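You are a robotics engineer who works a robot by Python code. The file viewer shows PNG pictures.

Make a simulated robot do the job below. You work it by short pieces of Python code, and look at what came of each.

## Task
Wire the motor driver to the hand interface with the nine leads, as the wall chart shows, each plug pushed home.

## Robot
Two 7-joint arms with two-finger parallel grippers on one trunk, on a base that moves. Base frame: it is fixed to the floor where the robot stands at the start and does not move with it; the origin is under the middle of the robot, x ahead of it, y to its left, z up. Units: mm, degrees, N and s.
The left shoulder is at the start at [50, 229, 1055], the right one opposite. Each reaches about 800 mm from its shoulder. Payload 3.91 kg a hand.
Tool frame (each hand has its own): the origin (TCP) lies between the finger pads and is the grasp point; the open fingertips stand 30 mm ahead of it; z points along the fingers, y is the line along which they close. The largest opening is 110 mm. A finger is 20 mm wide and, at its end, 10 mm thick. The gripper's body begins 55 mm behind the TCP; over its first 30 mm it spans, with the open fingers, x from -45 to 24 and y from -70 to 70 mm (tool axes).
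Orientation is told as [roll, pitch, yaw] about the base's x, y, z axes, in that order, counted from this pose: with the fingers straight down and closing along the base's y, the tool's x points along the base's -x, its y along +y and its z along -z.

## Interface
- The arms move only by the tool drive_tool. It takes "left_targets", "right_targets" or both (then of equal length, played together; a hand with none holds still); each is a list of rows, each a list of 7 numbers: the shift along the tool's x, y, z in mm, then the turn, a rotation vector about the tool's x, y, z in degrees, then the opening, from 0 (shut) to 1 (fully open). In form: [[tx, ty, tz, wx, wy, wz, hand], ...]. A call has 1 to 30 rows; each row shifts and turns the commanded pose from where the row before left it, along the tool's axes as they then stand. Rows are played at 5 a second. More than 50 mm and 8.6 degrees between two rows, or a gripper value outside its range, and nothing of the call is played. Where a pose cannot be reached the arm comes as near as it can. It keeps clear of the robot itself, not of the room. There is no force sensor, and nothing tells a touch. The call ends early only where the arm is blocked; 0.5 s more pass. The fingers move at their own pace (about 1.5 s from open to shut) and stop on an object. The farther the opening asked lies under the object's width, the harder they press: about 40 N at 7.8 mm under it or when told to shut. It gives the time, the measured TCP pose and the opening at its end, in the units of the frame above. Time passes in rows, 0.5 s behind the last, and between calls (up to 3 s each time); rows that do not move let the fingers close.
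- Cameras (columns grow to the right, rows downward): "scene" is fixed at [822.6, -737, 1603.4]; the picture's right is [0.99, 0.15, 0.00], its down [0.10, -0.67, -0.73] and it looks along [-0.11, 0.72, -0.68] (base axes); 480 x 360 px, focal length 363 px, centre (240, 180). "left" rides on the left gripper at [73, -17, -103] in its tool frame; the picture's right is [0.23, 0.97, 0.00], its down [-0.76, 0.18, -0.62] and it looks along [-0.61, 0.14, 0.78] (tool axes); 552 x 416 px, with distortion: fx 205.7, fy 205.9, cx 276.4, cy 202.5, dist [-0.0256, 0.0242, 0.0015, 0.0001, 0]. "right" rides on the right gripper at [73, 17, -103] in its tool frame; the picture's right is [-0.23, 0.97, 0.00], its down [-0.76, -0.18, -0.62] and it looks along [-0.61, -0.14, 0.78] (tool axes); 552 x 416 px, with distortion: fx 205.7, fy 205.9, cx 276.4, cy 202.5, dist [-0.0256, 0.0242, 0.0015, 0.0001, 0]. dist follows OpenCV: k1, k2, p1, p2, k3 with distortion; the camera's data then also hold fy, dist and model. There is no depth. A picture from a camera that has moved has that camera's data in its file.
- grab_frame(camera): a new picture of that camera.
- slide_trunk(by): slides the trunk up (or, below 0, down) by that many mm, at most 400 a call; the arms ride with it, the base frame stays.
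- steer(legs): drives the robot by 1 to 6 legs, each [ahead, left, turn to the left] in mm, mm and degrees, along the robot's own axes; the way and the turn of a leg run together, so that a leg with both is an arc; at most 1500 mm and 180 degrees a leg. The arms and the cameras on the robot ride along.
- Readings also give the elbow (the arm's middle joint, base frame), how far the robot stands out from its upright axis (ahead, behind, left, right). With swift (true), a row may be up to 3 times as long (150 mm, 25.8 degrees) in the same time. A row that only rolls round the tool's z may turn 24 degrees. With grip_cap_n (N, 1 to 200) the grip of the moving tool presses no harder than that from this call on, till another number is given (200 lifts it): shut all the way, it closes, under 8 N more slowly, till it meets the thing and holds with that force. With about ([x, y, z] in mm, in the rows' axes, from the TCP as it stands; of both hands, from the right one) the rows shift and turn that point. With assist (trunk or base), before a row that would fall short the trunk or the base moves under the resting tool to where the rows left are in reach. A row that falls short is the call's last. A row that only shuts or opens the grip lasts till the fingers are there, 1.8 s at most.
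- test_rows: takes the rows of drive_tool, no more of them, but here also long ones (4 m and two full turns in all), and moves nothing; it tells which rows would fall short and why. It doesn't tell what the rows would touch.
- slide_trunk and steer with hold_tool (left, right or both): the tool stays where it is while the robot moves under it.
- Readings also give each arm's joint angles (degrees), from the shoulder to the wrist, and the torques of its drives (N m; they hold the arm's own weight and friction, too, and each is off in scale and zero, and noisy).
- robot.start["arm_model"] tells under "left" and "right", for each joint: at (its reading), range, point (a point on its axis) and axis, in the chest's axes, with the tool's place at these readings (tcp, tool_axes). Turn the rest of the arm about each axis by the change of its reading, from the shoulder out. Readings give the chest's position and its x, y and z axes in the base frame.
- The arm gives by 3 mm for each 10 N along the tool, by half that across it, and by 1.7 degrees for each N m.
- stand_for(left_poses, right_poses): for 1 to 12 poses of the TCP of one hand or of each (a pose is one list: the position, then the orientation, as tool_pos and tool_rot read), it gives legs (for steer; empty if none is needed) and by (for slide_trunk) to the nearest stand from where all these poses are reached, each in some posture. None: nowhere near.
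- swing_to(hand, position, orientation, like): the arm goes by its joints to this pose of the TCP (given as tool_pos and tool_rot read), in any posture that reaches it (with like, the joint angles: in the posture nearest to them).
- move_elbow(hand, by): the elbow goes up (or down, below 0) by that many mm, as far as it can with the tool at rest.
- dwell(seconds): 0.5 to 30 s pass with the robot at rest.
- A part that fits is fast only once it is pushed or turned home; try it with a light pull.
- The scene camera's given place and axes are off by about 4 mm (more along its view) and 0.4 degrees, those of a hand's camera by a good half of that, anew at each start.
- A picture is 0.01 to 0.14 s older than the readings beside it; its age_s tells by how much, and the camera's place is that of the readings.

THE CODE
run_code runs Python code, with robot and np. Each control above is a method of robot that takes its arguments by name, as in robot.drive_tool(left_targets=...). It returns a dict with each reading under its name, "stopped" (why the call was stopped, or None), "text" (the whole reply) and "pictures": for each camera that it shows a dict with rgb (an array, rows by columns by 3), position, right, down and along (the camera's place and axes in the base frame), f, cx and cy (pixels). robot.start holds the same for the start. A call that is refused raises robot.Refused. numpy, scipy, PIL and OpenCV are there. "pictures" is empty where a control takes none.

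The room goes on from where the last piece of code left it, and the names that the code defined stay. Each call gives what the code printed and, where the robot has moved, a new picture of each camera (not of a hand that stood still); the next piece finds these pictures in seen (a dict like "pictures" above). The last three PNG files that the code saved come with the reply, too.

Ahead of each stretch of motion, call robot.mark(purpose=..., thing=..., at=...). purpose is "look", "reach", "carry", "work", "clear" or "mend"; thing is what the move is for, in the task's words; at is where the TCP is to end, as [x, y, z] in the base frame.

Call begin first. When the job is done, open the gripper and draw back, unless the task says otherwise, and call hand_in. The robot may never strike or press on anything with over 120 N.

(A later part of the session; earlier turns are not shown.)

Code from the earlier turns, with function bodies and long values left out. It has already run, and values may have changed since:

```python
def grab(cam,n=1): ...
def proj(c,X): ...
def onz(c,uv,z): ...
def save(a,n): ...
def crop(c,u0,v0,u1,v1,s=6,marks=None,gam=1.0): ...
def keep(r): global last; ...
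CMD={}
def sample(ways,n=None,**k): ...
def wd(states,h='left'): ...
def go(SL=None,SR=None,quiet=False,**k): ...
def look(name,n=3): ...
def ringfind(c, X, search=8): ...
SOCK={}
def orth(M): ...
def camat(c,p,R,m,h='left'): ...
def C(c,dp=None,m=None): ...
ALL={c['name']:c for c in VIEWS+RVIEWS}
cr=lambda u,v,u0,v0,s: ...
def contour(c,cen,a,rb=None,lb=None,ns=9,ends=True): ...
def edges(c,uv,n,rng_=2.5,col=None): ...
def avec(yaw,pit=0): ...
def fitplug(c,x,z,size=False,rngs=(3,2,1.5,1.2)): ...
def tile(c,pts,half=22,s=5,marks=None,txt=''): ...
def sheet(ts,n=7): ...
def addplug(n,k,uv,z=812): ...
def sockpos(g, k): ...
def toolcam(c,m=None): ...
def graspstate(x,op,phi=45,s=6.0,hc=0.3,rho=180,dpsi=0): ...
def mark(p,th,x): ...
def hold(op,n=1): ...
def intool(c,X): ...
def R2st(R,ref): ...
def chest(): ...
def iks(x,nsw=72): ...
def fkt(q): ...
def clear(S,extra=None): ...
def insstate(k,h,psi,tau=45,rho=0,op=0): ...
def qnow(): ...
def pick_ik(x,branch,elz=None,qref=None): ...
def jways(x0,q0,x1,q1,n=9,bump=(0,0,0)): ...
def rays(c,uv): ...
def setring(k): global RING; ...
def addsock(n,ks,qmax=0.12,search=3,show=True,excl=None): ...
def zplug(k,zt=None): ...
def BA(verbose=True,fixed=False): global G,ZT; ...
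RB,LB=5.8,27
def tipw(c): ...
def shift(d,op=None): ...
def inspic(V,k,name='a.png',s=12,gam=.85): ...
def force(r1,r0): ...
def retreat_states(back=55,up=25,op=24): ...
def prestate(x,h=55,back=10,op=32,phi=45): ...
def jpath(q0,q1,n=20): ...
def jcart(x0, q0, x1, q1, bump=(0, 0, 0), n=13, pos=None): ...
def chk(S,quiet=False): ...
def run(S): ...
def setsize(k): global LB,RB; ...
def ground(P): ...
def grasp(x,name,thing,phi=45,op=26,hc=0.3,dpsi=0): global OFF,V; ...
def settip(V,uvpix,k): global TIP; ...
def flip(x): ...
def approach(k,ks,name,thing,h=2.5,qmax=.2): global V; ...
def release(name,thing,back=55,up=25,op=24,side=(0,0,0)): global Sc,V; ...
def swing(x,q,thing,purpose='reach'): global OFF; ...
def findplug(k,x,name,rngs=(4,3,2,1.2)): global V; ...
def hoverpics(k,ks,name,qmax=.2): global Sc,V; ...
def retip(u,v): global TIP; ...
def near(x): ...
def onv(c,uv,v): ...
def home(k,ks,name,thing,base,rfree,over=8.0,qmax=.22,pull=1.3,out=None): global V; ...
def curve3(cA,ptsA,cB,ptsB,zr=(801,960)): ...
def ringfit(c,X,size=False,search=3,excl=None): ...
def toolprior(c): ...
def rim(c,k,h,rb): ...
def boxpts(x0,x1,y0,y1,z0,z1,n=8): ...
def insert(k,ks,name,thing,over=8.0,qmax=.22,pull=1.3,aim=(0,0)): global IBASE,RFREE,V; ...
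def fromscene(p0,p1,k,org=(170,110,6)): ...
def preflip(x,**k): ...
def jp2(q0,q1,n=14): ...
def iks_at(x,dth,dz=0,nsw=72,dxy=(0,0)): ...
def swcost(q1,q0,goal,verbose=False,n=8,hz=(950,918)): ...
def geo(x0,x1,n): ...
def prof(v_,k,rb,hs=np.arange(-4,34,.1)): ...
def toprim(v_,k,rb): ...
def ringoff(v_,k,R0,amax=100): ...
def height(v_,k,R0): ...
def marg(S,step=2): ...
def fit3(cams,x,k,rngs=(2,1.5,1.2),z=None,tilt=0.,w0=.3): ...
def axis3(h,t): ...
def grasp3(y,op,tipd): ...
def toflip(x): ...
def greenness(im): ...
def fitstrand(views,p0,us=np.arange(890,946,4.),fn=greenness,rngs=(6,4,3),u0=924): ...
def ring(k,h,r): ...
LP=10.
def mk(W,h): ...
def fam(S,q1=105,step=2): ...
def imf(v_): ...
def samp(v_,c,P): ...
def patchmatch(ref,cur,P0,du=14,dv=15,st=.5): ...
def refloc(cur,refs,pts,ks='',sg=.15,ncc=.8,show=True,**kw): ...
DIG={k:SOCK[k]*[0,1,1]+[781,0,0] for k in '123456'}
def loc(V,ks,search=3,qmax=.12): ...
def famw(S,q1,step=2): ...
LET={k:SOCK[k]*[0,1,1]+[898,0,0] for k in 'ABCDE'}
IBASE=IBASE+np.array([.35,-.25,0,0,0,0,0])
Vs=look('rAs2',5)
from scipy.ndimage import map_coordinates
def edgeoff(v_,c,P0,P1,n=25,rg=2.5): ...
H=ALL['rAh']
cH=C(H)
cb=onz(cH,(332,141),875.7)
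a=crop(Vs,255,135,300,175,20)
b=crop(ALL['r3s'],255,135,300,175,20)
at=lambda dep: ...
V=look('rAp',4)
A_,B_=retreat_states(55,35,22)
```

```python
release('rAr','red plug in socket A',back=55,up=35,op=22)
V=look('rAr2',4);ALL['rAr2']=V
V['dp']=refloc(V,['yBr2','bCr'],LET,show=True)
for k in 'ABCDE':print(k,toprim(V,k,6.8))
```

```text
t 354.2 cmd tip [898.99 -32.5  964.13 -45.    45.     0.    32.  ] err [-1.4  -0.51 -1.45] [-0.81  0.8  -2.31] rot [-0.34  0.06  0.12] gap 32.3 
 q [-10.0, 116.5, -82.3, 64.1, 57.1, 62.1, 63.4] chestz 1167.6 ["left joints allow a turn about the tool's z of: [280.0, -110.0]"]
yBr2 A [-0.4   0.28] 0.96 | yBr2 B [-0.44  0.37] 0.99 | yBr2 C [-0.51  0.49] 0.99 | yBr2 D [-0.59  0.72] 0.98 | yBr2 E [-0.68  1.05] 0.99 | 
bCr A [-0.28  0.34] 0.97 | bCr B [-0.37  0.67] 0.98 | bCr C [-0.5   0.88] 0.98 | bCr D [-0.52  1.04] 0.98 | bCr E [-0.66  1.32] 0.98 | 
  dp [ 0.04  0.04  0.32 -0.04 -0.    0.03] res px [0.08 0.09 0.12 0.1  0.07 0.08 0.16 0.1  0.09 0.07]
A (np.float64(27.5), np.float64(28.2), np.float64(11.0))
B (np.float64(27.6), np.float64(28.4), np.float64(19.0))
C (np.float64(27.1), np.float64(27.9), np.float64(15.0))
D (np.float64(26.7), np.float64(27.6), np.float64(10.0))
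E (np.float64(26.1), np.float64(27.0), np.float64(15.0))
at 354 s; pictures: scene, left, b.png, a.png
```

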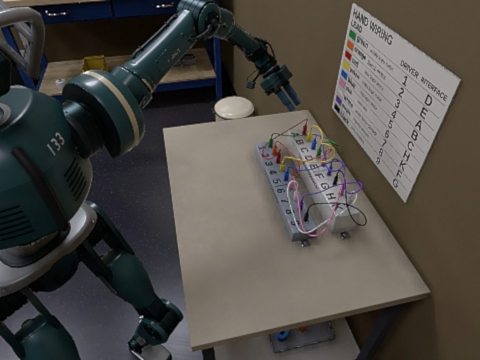

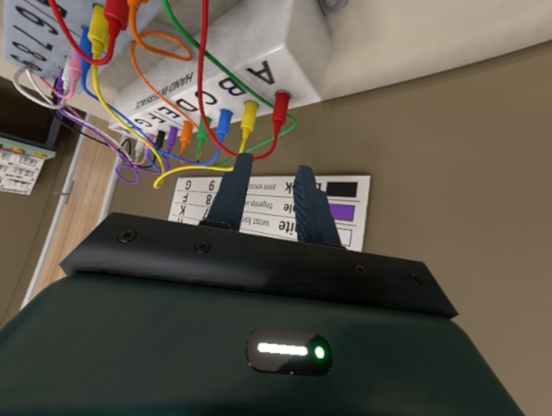

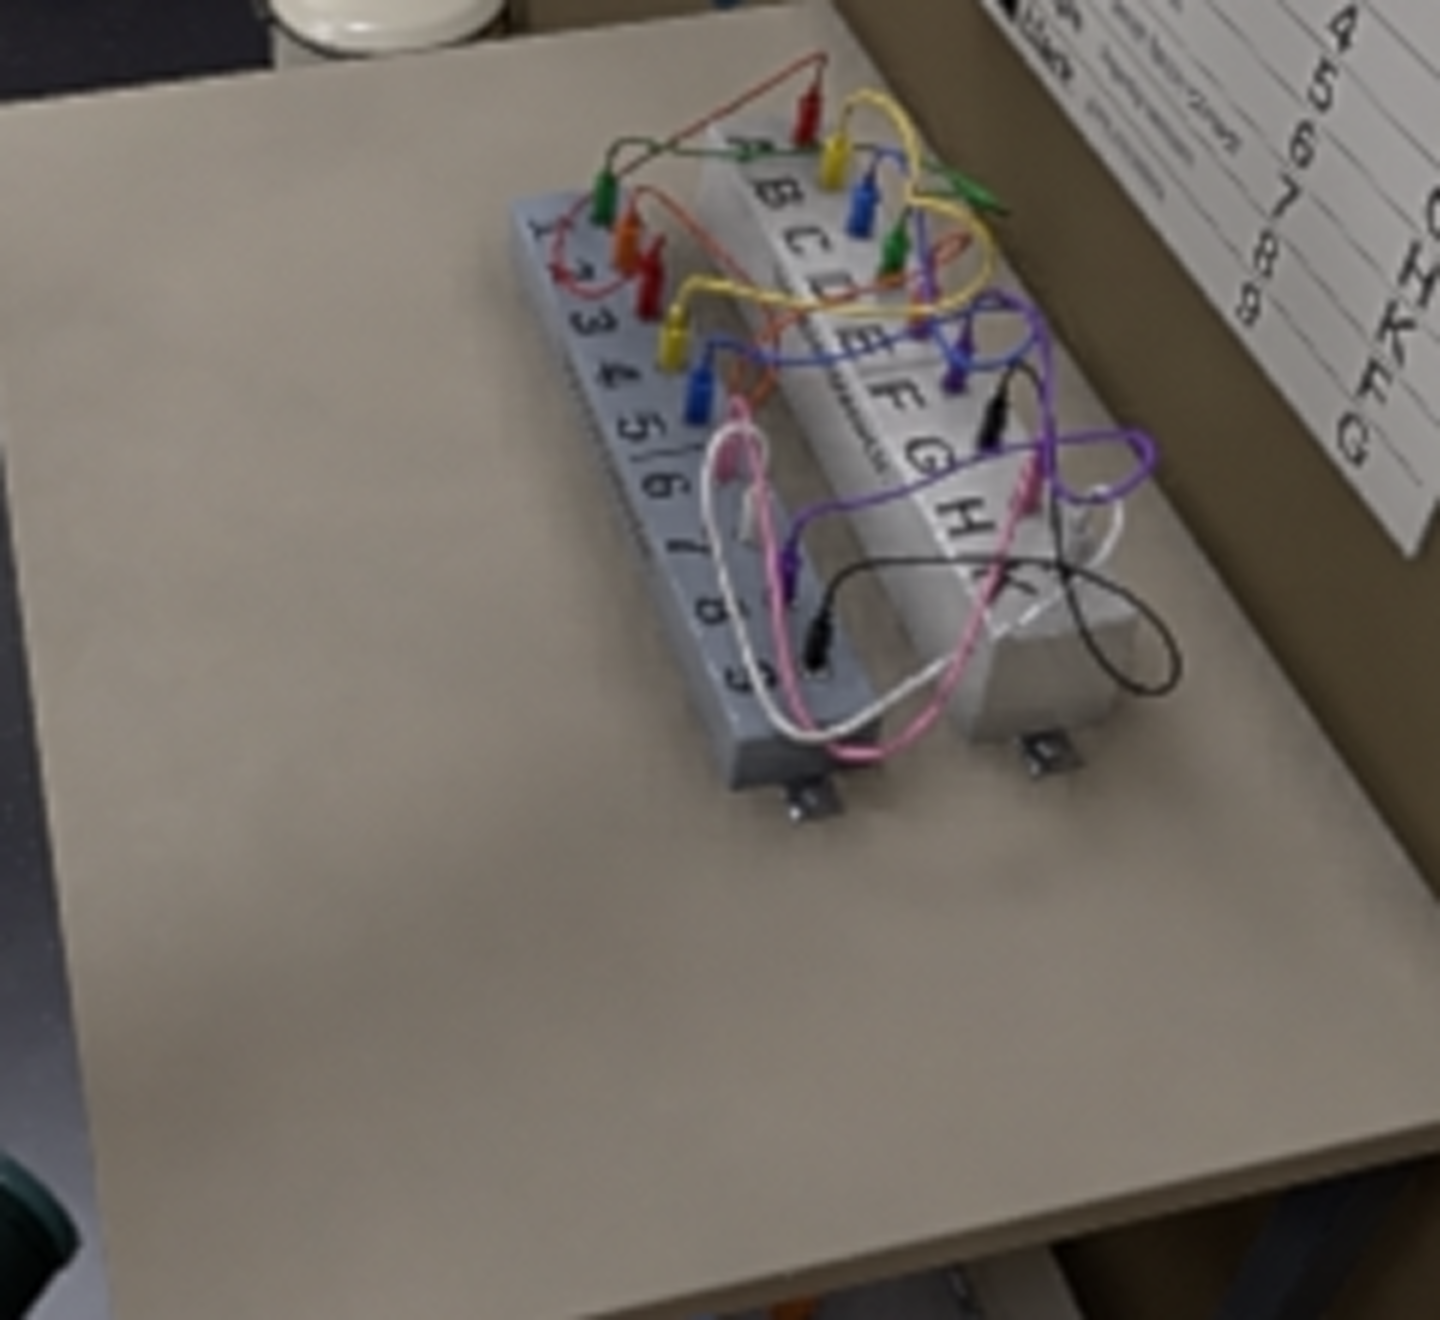

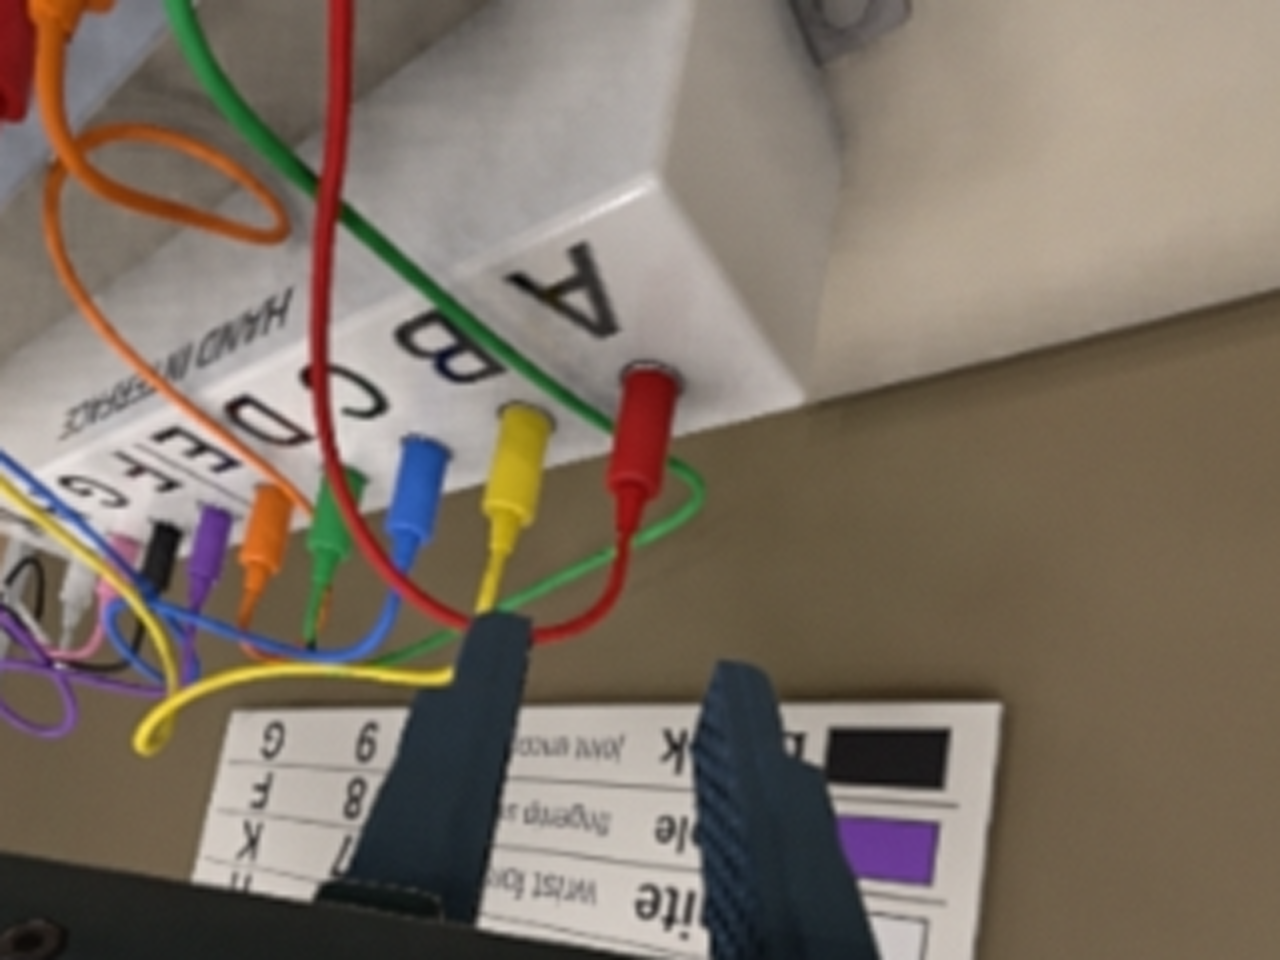

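```python
def outl(c,k,rb,hb):
    return np.vstack([rim(c,k,0,rb),rim(c,k,hb,rb)])
R3=ALL['r3r'];c=C(R3)
setsize('w');print('small',LB,globals().get('RB'));hs_=LB;rs_=globals().get('RB',5.9);setsize('r');print('big',LB,globals().get('RB'))
m=np.vstack([outl(c,k,rs_ if k in '6789' else 6.7,hs_ if k in '6789' else 27) for k in '56789'])
a=crop(R3,80,85,225,140,10,m,.9)
c=C(V);m=np.vstack([outl(c,k,rs_ if k in 'FGHK' else 6.7,hs_ if k in 'FGHK' else 27) for k in 'DEFGHK'])
b=crop(V,125,110,221,165,15,m,.9)
save(np.vstack([a[:,:1440],b[:,:1440]]),'a.png')
Sc=grab('scene',5);save(crop(Sc,330,0,470,210,7),'b.png');save(crop(Sc,250,115,372,250,11),'c.png')
```

```text
small 27 5.7
big 27 6.8
at 354 s; pictures: a.png, b.png, c.png
```

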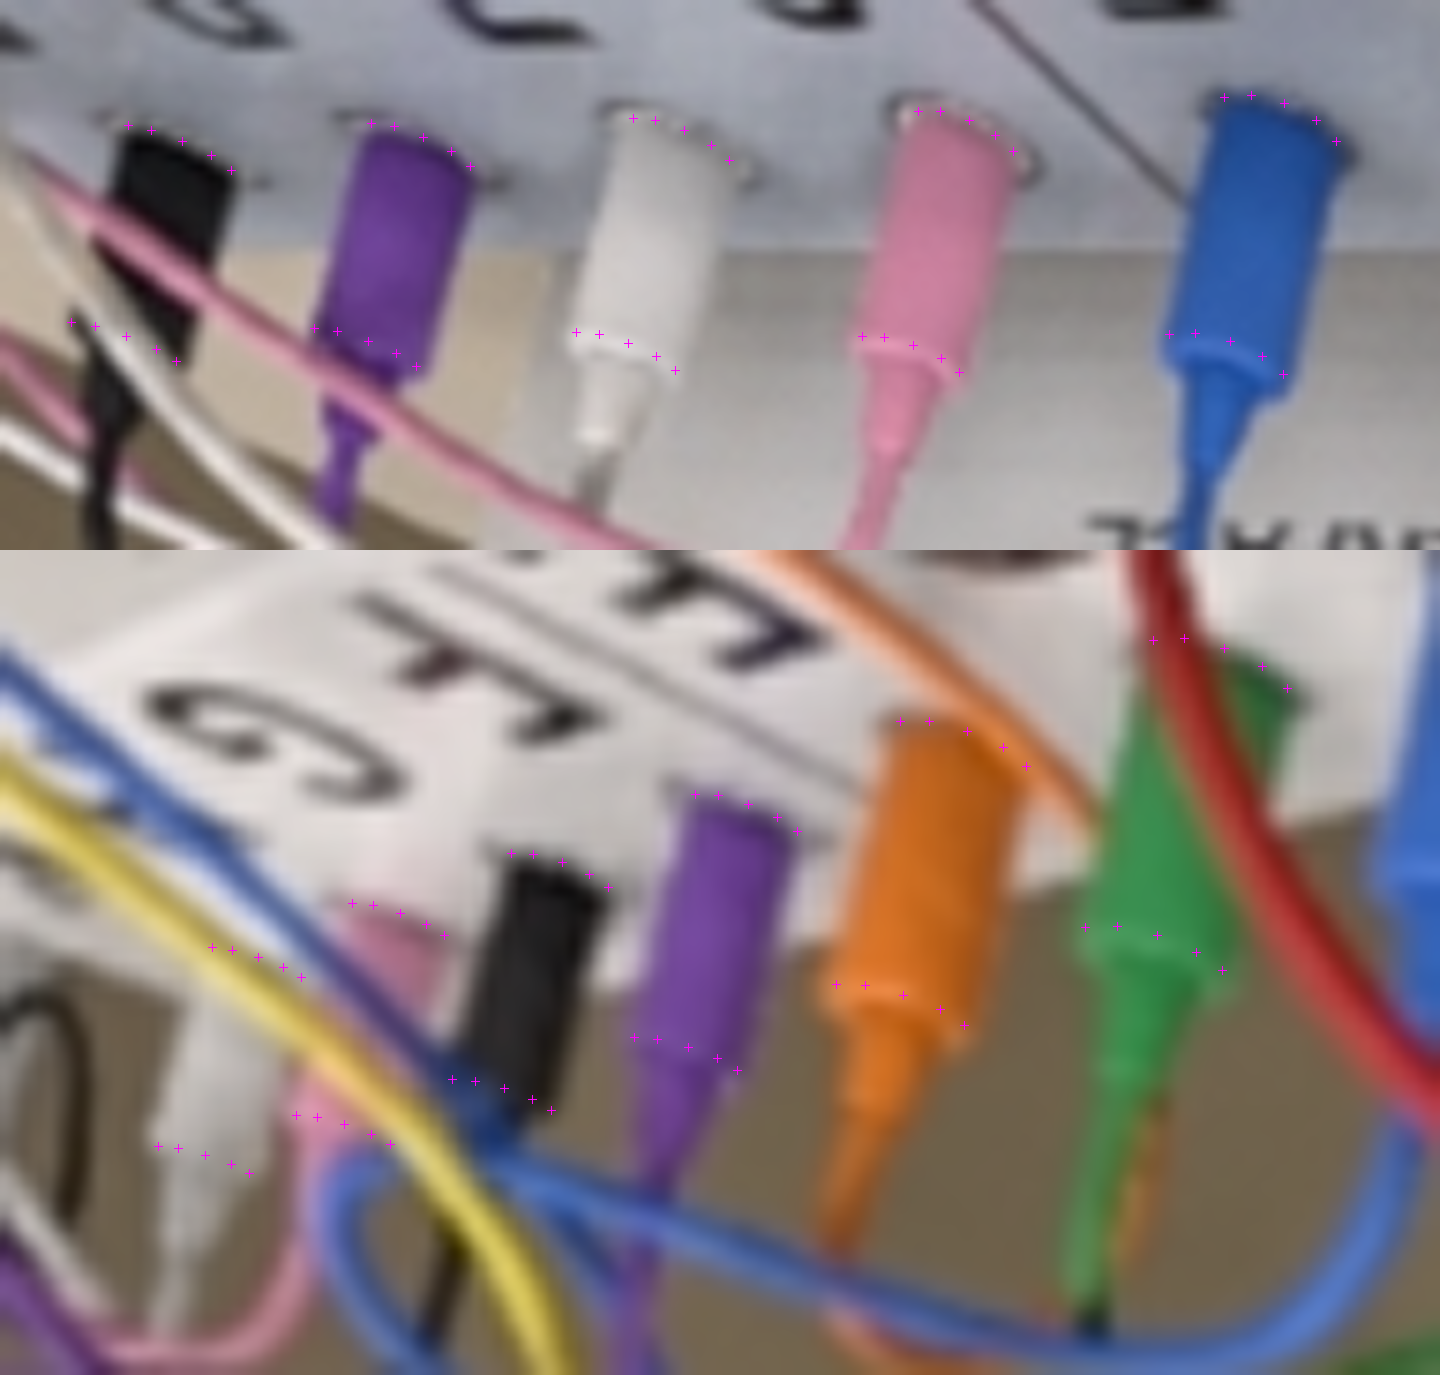

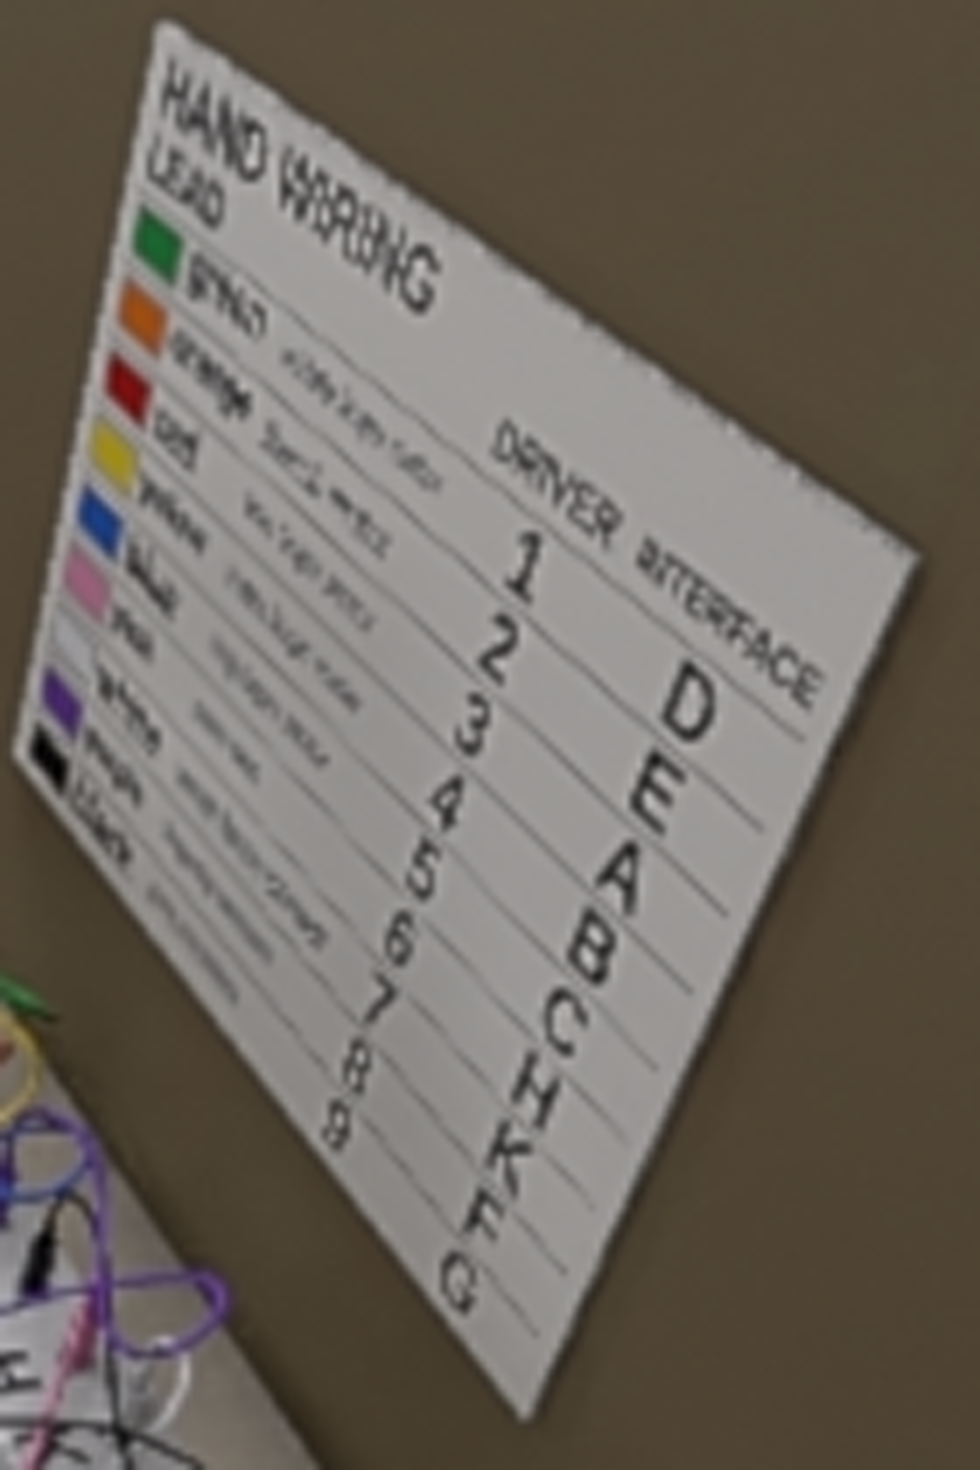

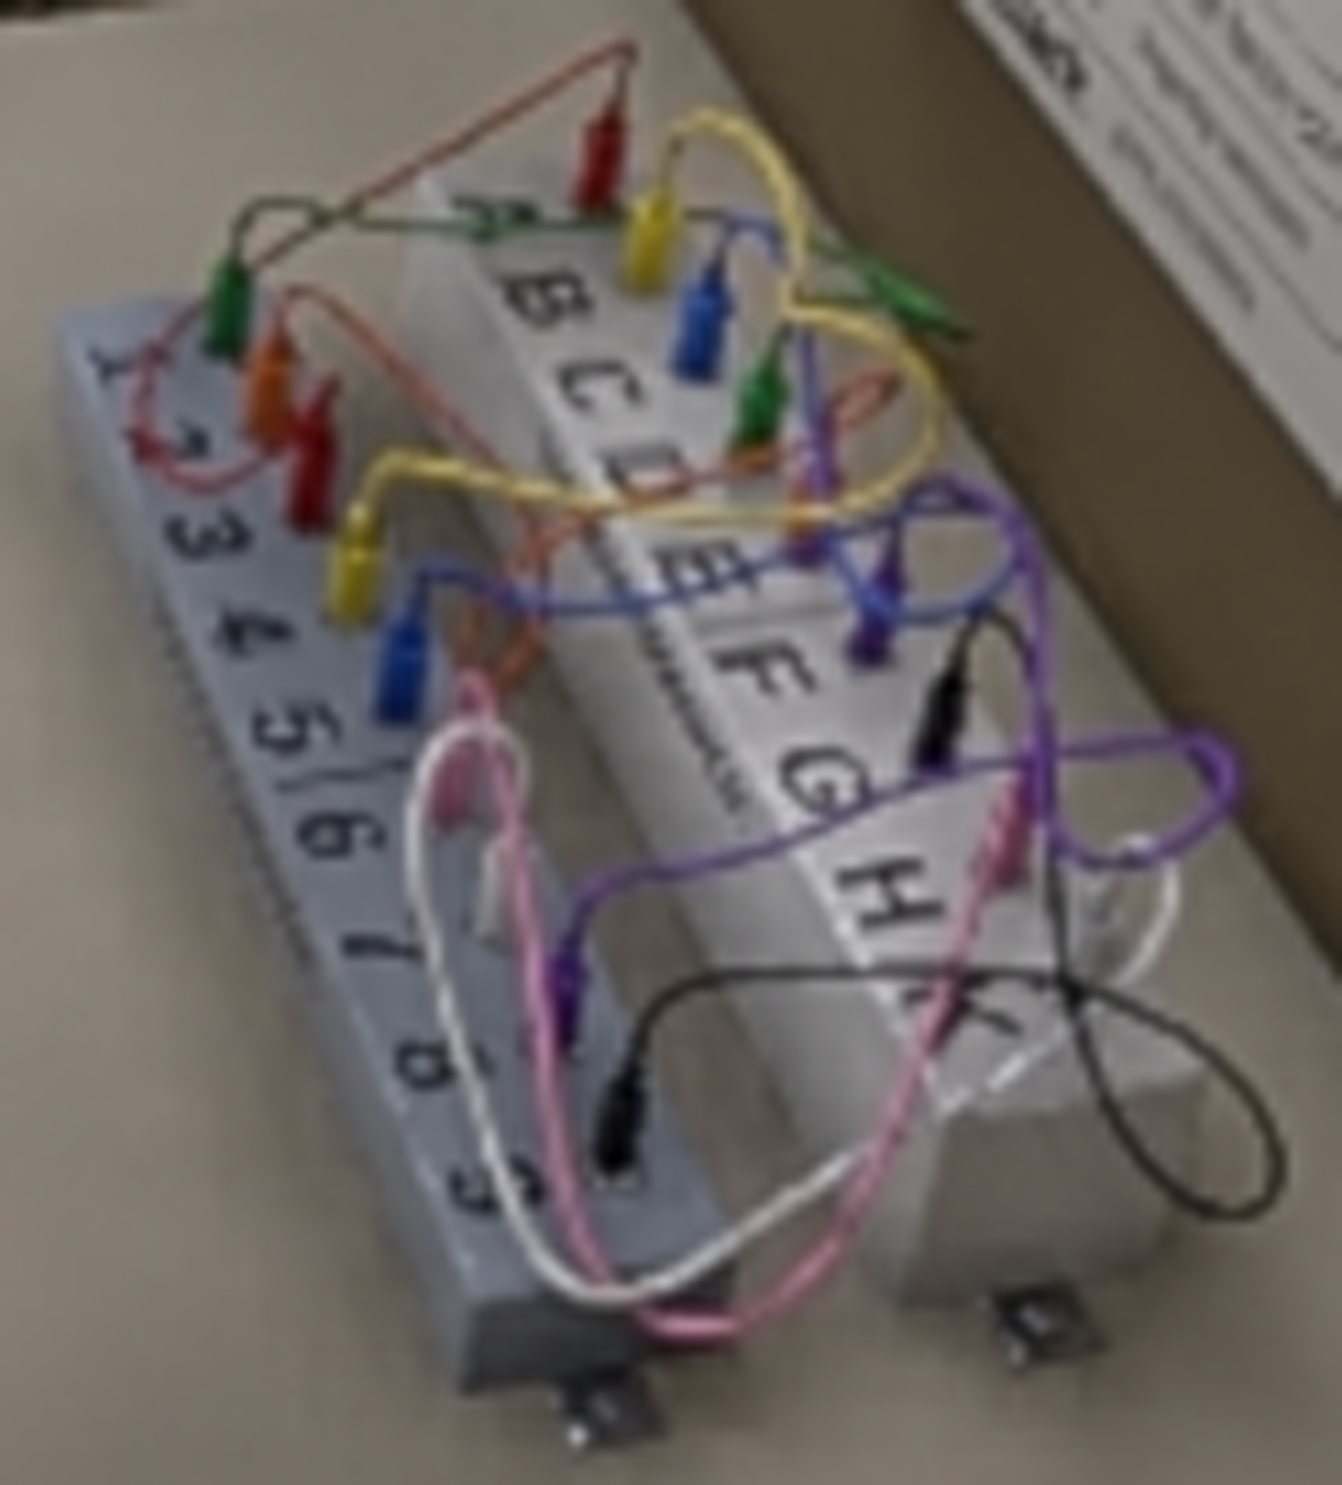

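```python
x0=CMD['left']['x'].copy()
xe=np.array([835,10,1030,-40,42,0,110.])
S=sample([x0,xe],n=6);S[:,6]=[40,54,68,82,96,110]
print(clear(S),wd(S))
if chk(S):
    mark('clear','wired leads',xe);go(S)
    V=look('end',3);Sc=grab('scene',3)
    save(crop(Sc,230,100,390,260,9),'b.png');save(crop(V,40,0,400,220,4),'a.png')
    print({k:v for k,v in last.items() if 'gap' in k or 'opening' in k})
```

```text
[106, 178, 189, 200, 211, 222] [531 525 519 514 510 506]
6 rows; every row is in reach
t 355.9 cmd tip [ 835.   10. 1030.  -40.   42.    0.  110.] err [-1.84 -1.99 -3.09] [-2.12 -0.67 -3.1 ] rot [-0.3  -0.01  0.2 ] gap 109.8 
 q [-6.1, 129.4, -96.9, 76.1, 60.3, 67.7, 61.8] chestz 1166.6 ["left joints allow a turn about the tool's z of: [300.0, -110.0]"]
{'left_finger_gap': 109.8, 'right_finger_gap': 110.2}
at 356 s; pictures: scene, left, b.png, a.png
```

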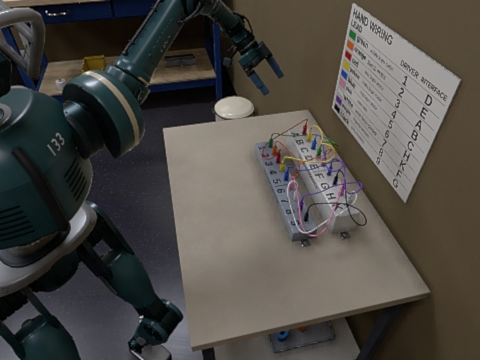

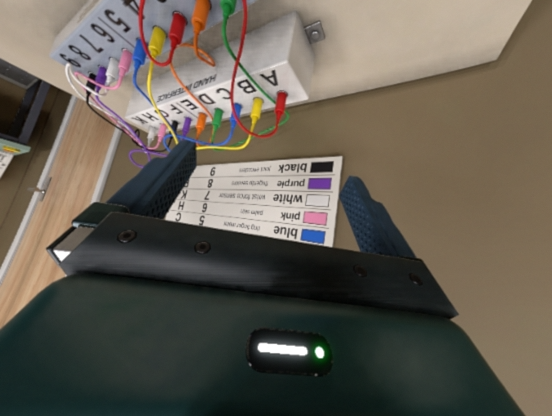

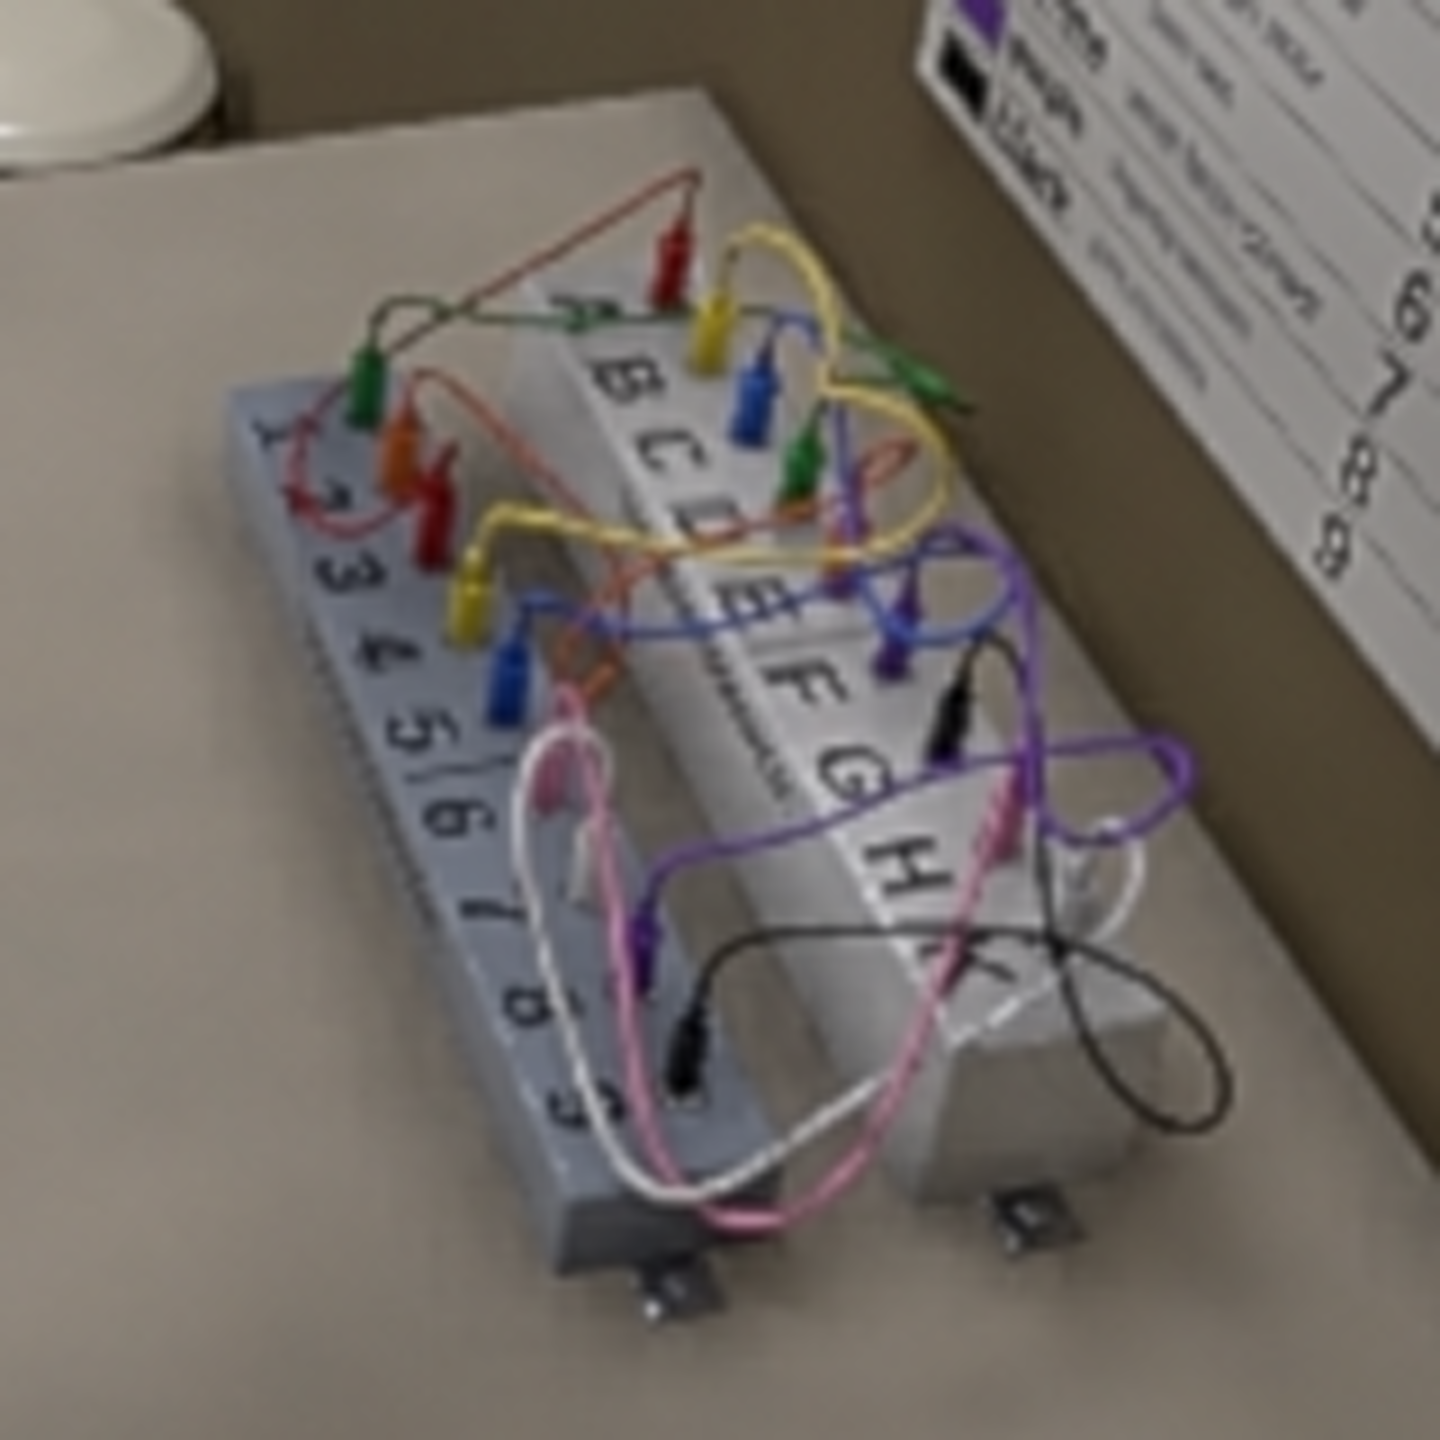

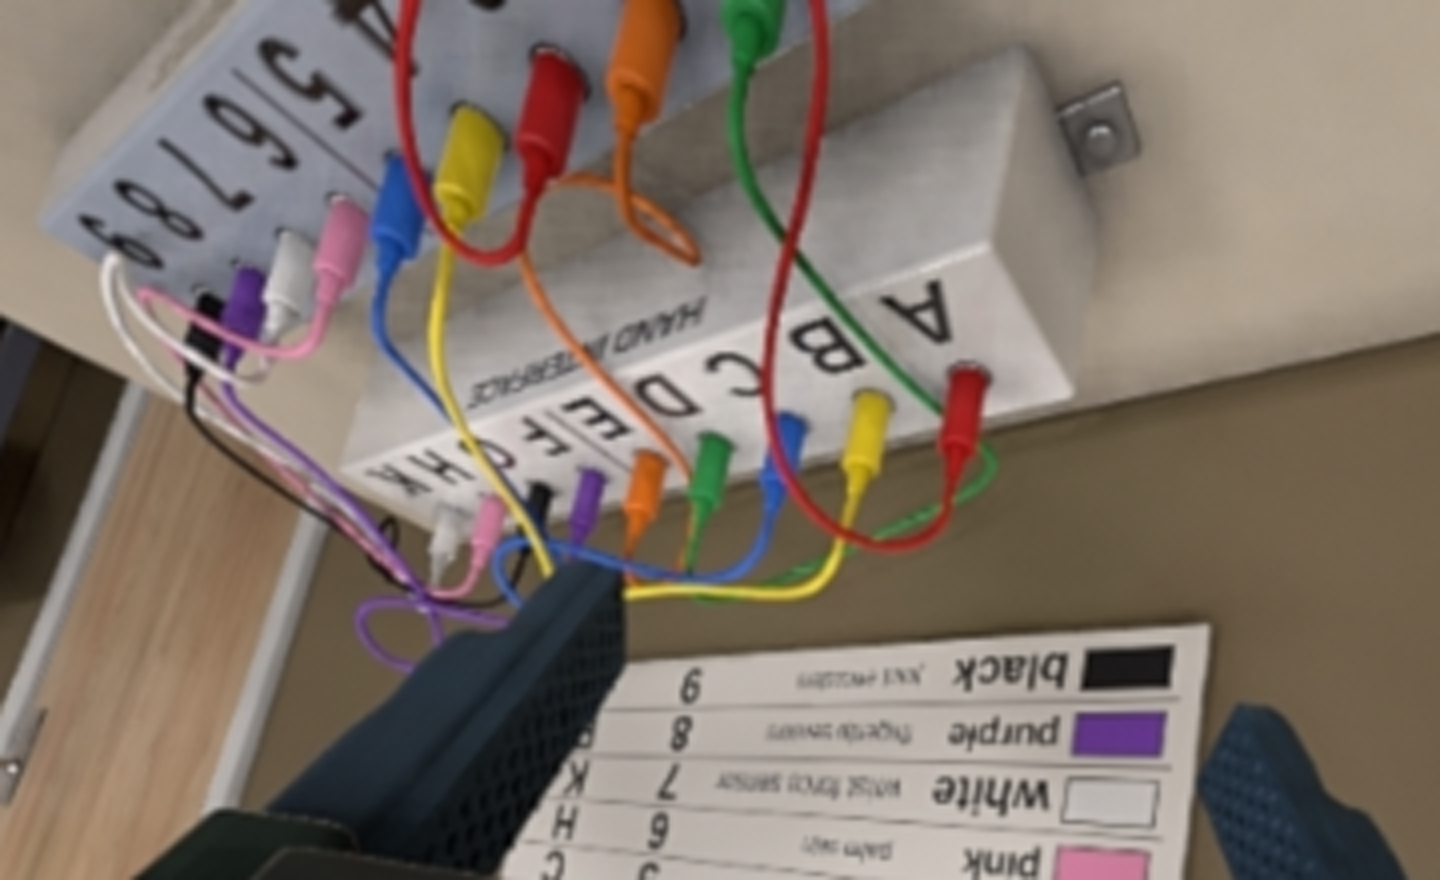

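```python
ALL['end']=V;V['dp']=np.zeros(6);V['sg']=.12
PTS={**{k:LET[k] for k in 'ABDE'},**{k:DIG[k] for k in '56'}}
V['dp']=refloc(V,['rAr2','r3r'],PTS,show=False);c=C(V)
m=np.vstack([outl(c,k,6.7,27) for k in '12345'])
a=crop(V,125,0,245,75,12,m,.9)
m=np.vstack([outl(c,k,5.7 if k in 'FGHK' else 6.7,27) for k in 'ABCDEFGHK'])
b=crop(V,140,85,300,150,9,m,.9)
save(np.vstack([a,b]),'a.png')
for k in '1234AB':print(k,toprim(V,k,6.8))
```

```text
dp [ 0.1  -0.81  0.45 -0.   -0.04  0.01] res px [0.41 0.35 0.34 0.24 0.46 0.44 0.26 0.4  0.24 0.35]
1 (np.float64(29.0), np.float64(30.7), np.float64(64.0))
2 (np.float64(27.4), np.float64(28.4), np.float64(13.0))
3 (np.float64(27.8), np.float64(28.9), np.float64(16.0))
4 (np.float64(27.5), np.float64(28.7), np.float64(21.0))
A (np.float64(27.1), np.float64(28.1), np.float64(10.0))
B (np.float64(26.5), np.float64(27.6), np.float64(11.0))
at 356 s; pictures: a.png
```

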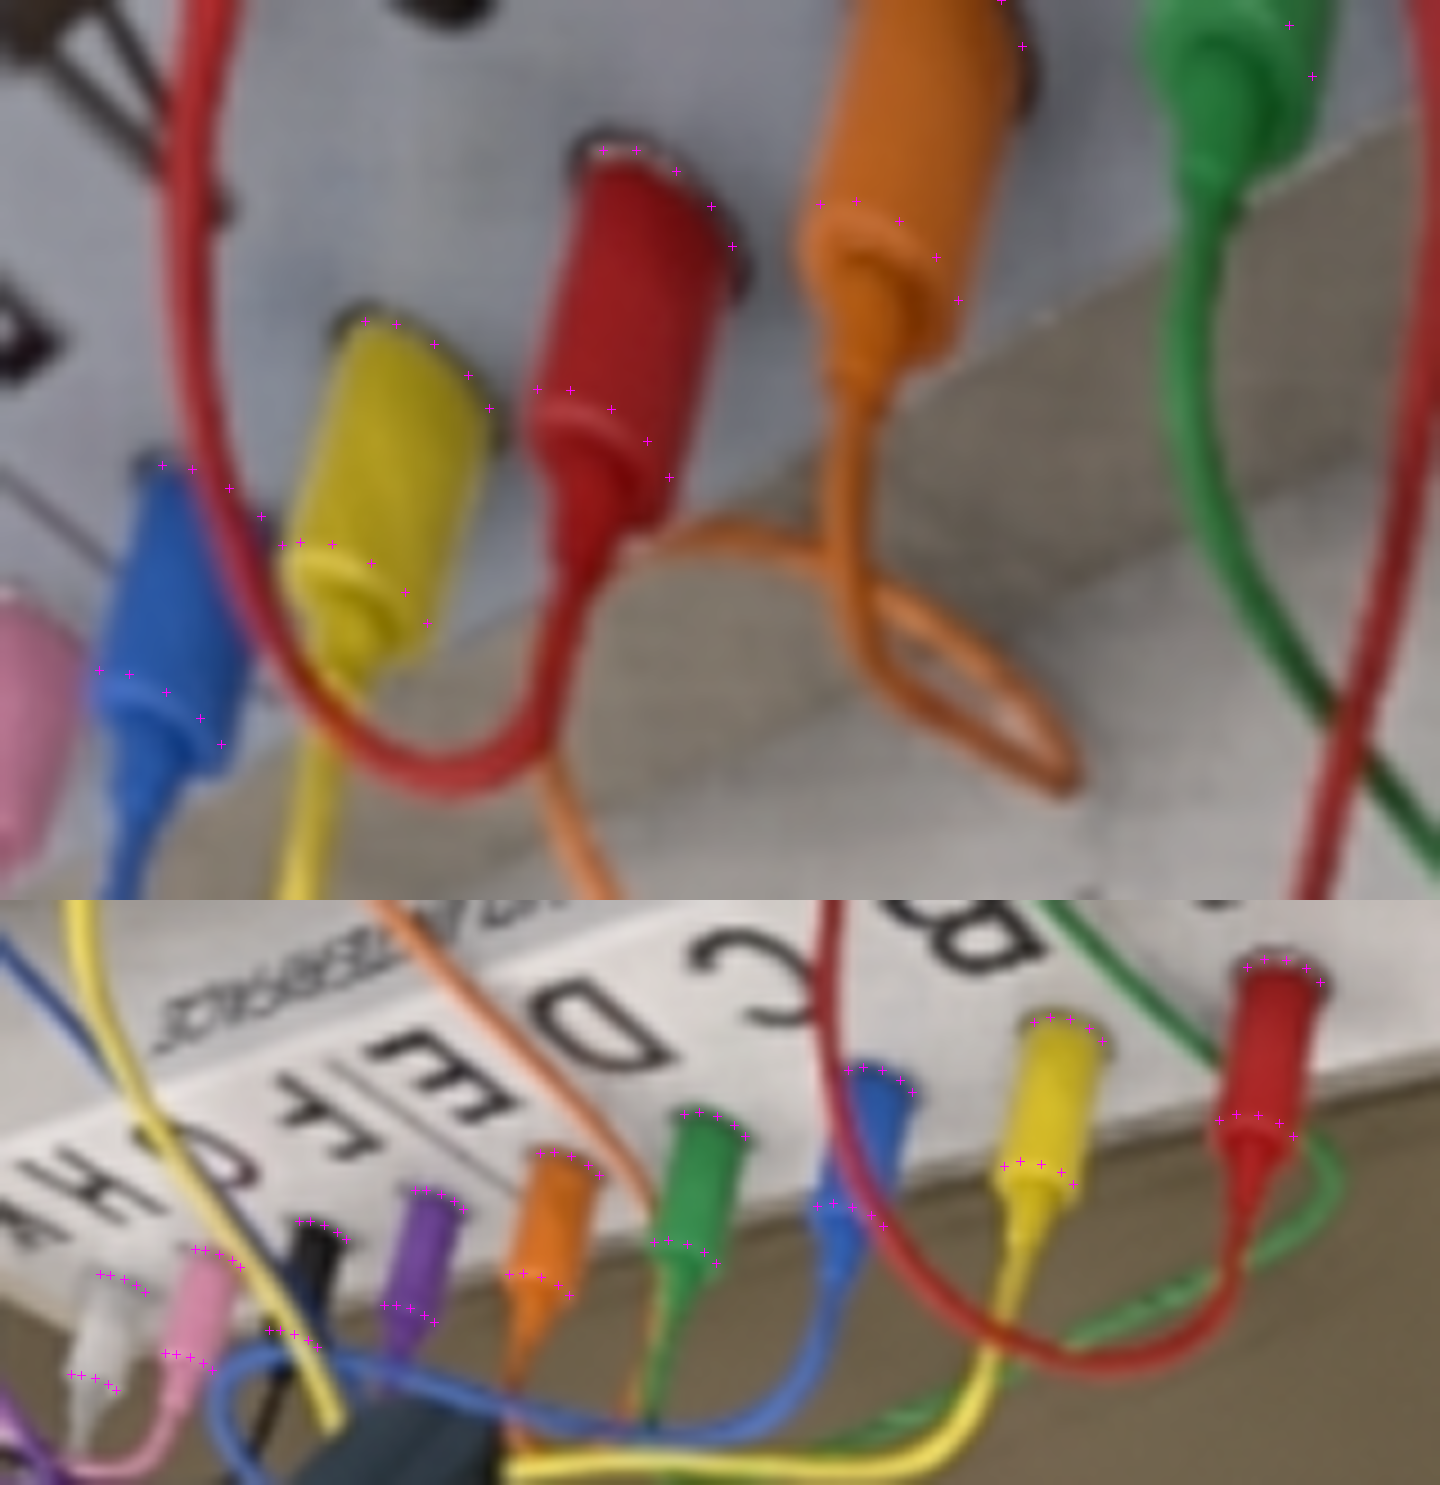

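```python
out=[]
for n in ('rAp','end'):
    v_=ALL[n];c=C(v_);m=np.vstack([proj(c,ring(k,h,r)[::3]) for k in '12' for h,r in ((27,6.8),(38,2.6))])
    p=proj(c,[SOCK['1']+[0,0,27]])[0];x0_=max(0,int(p[0]-55));out.append(crop(v_,x0_,0,x0_+95,80,8,m,.9))
save(np.hstack(out),'a.png')
```

```text
at 356 s; pictures: a.png
```

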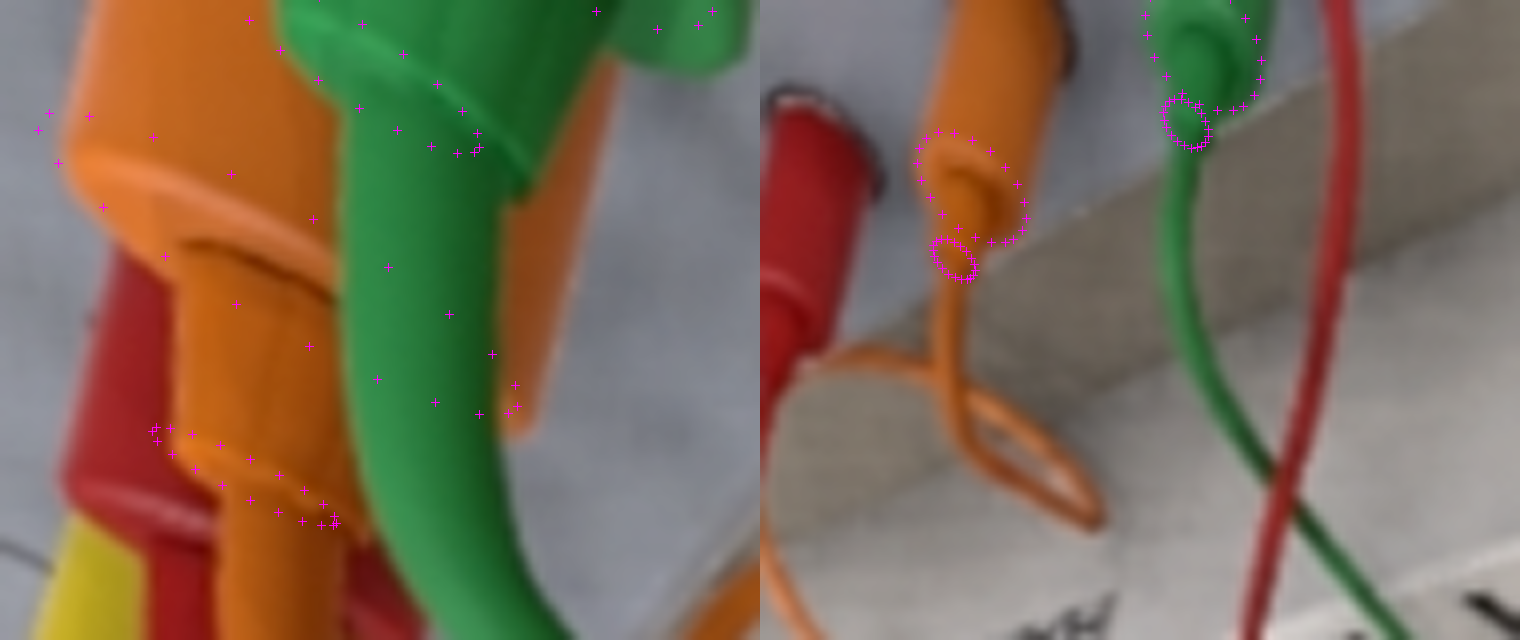

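Request:
hand_in()

```text
Handed in.
```

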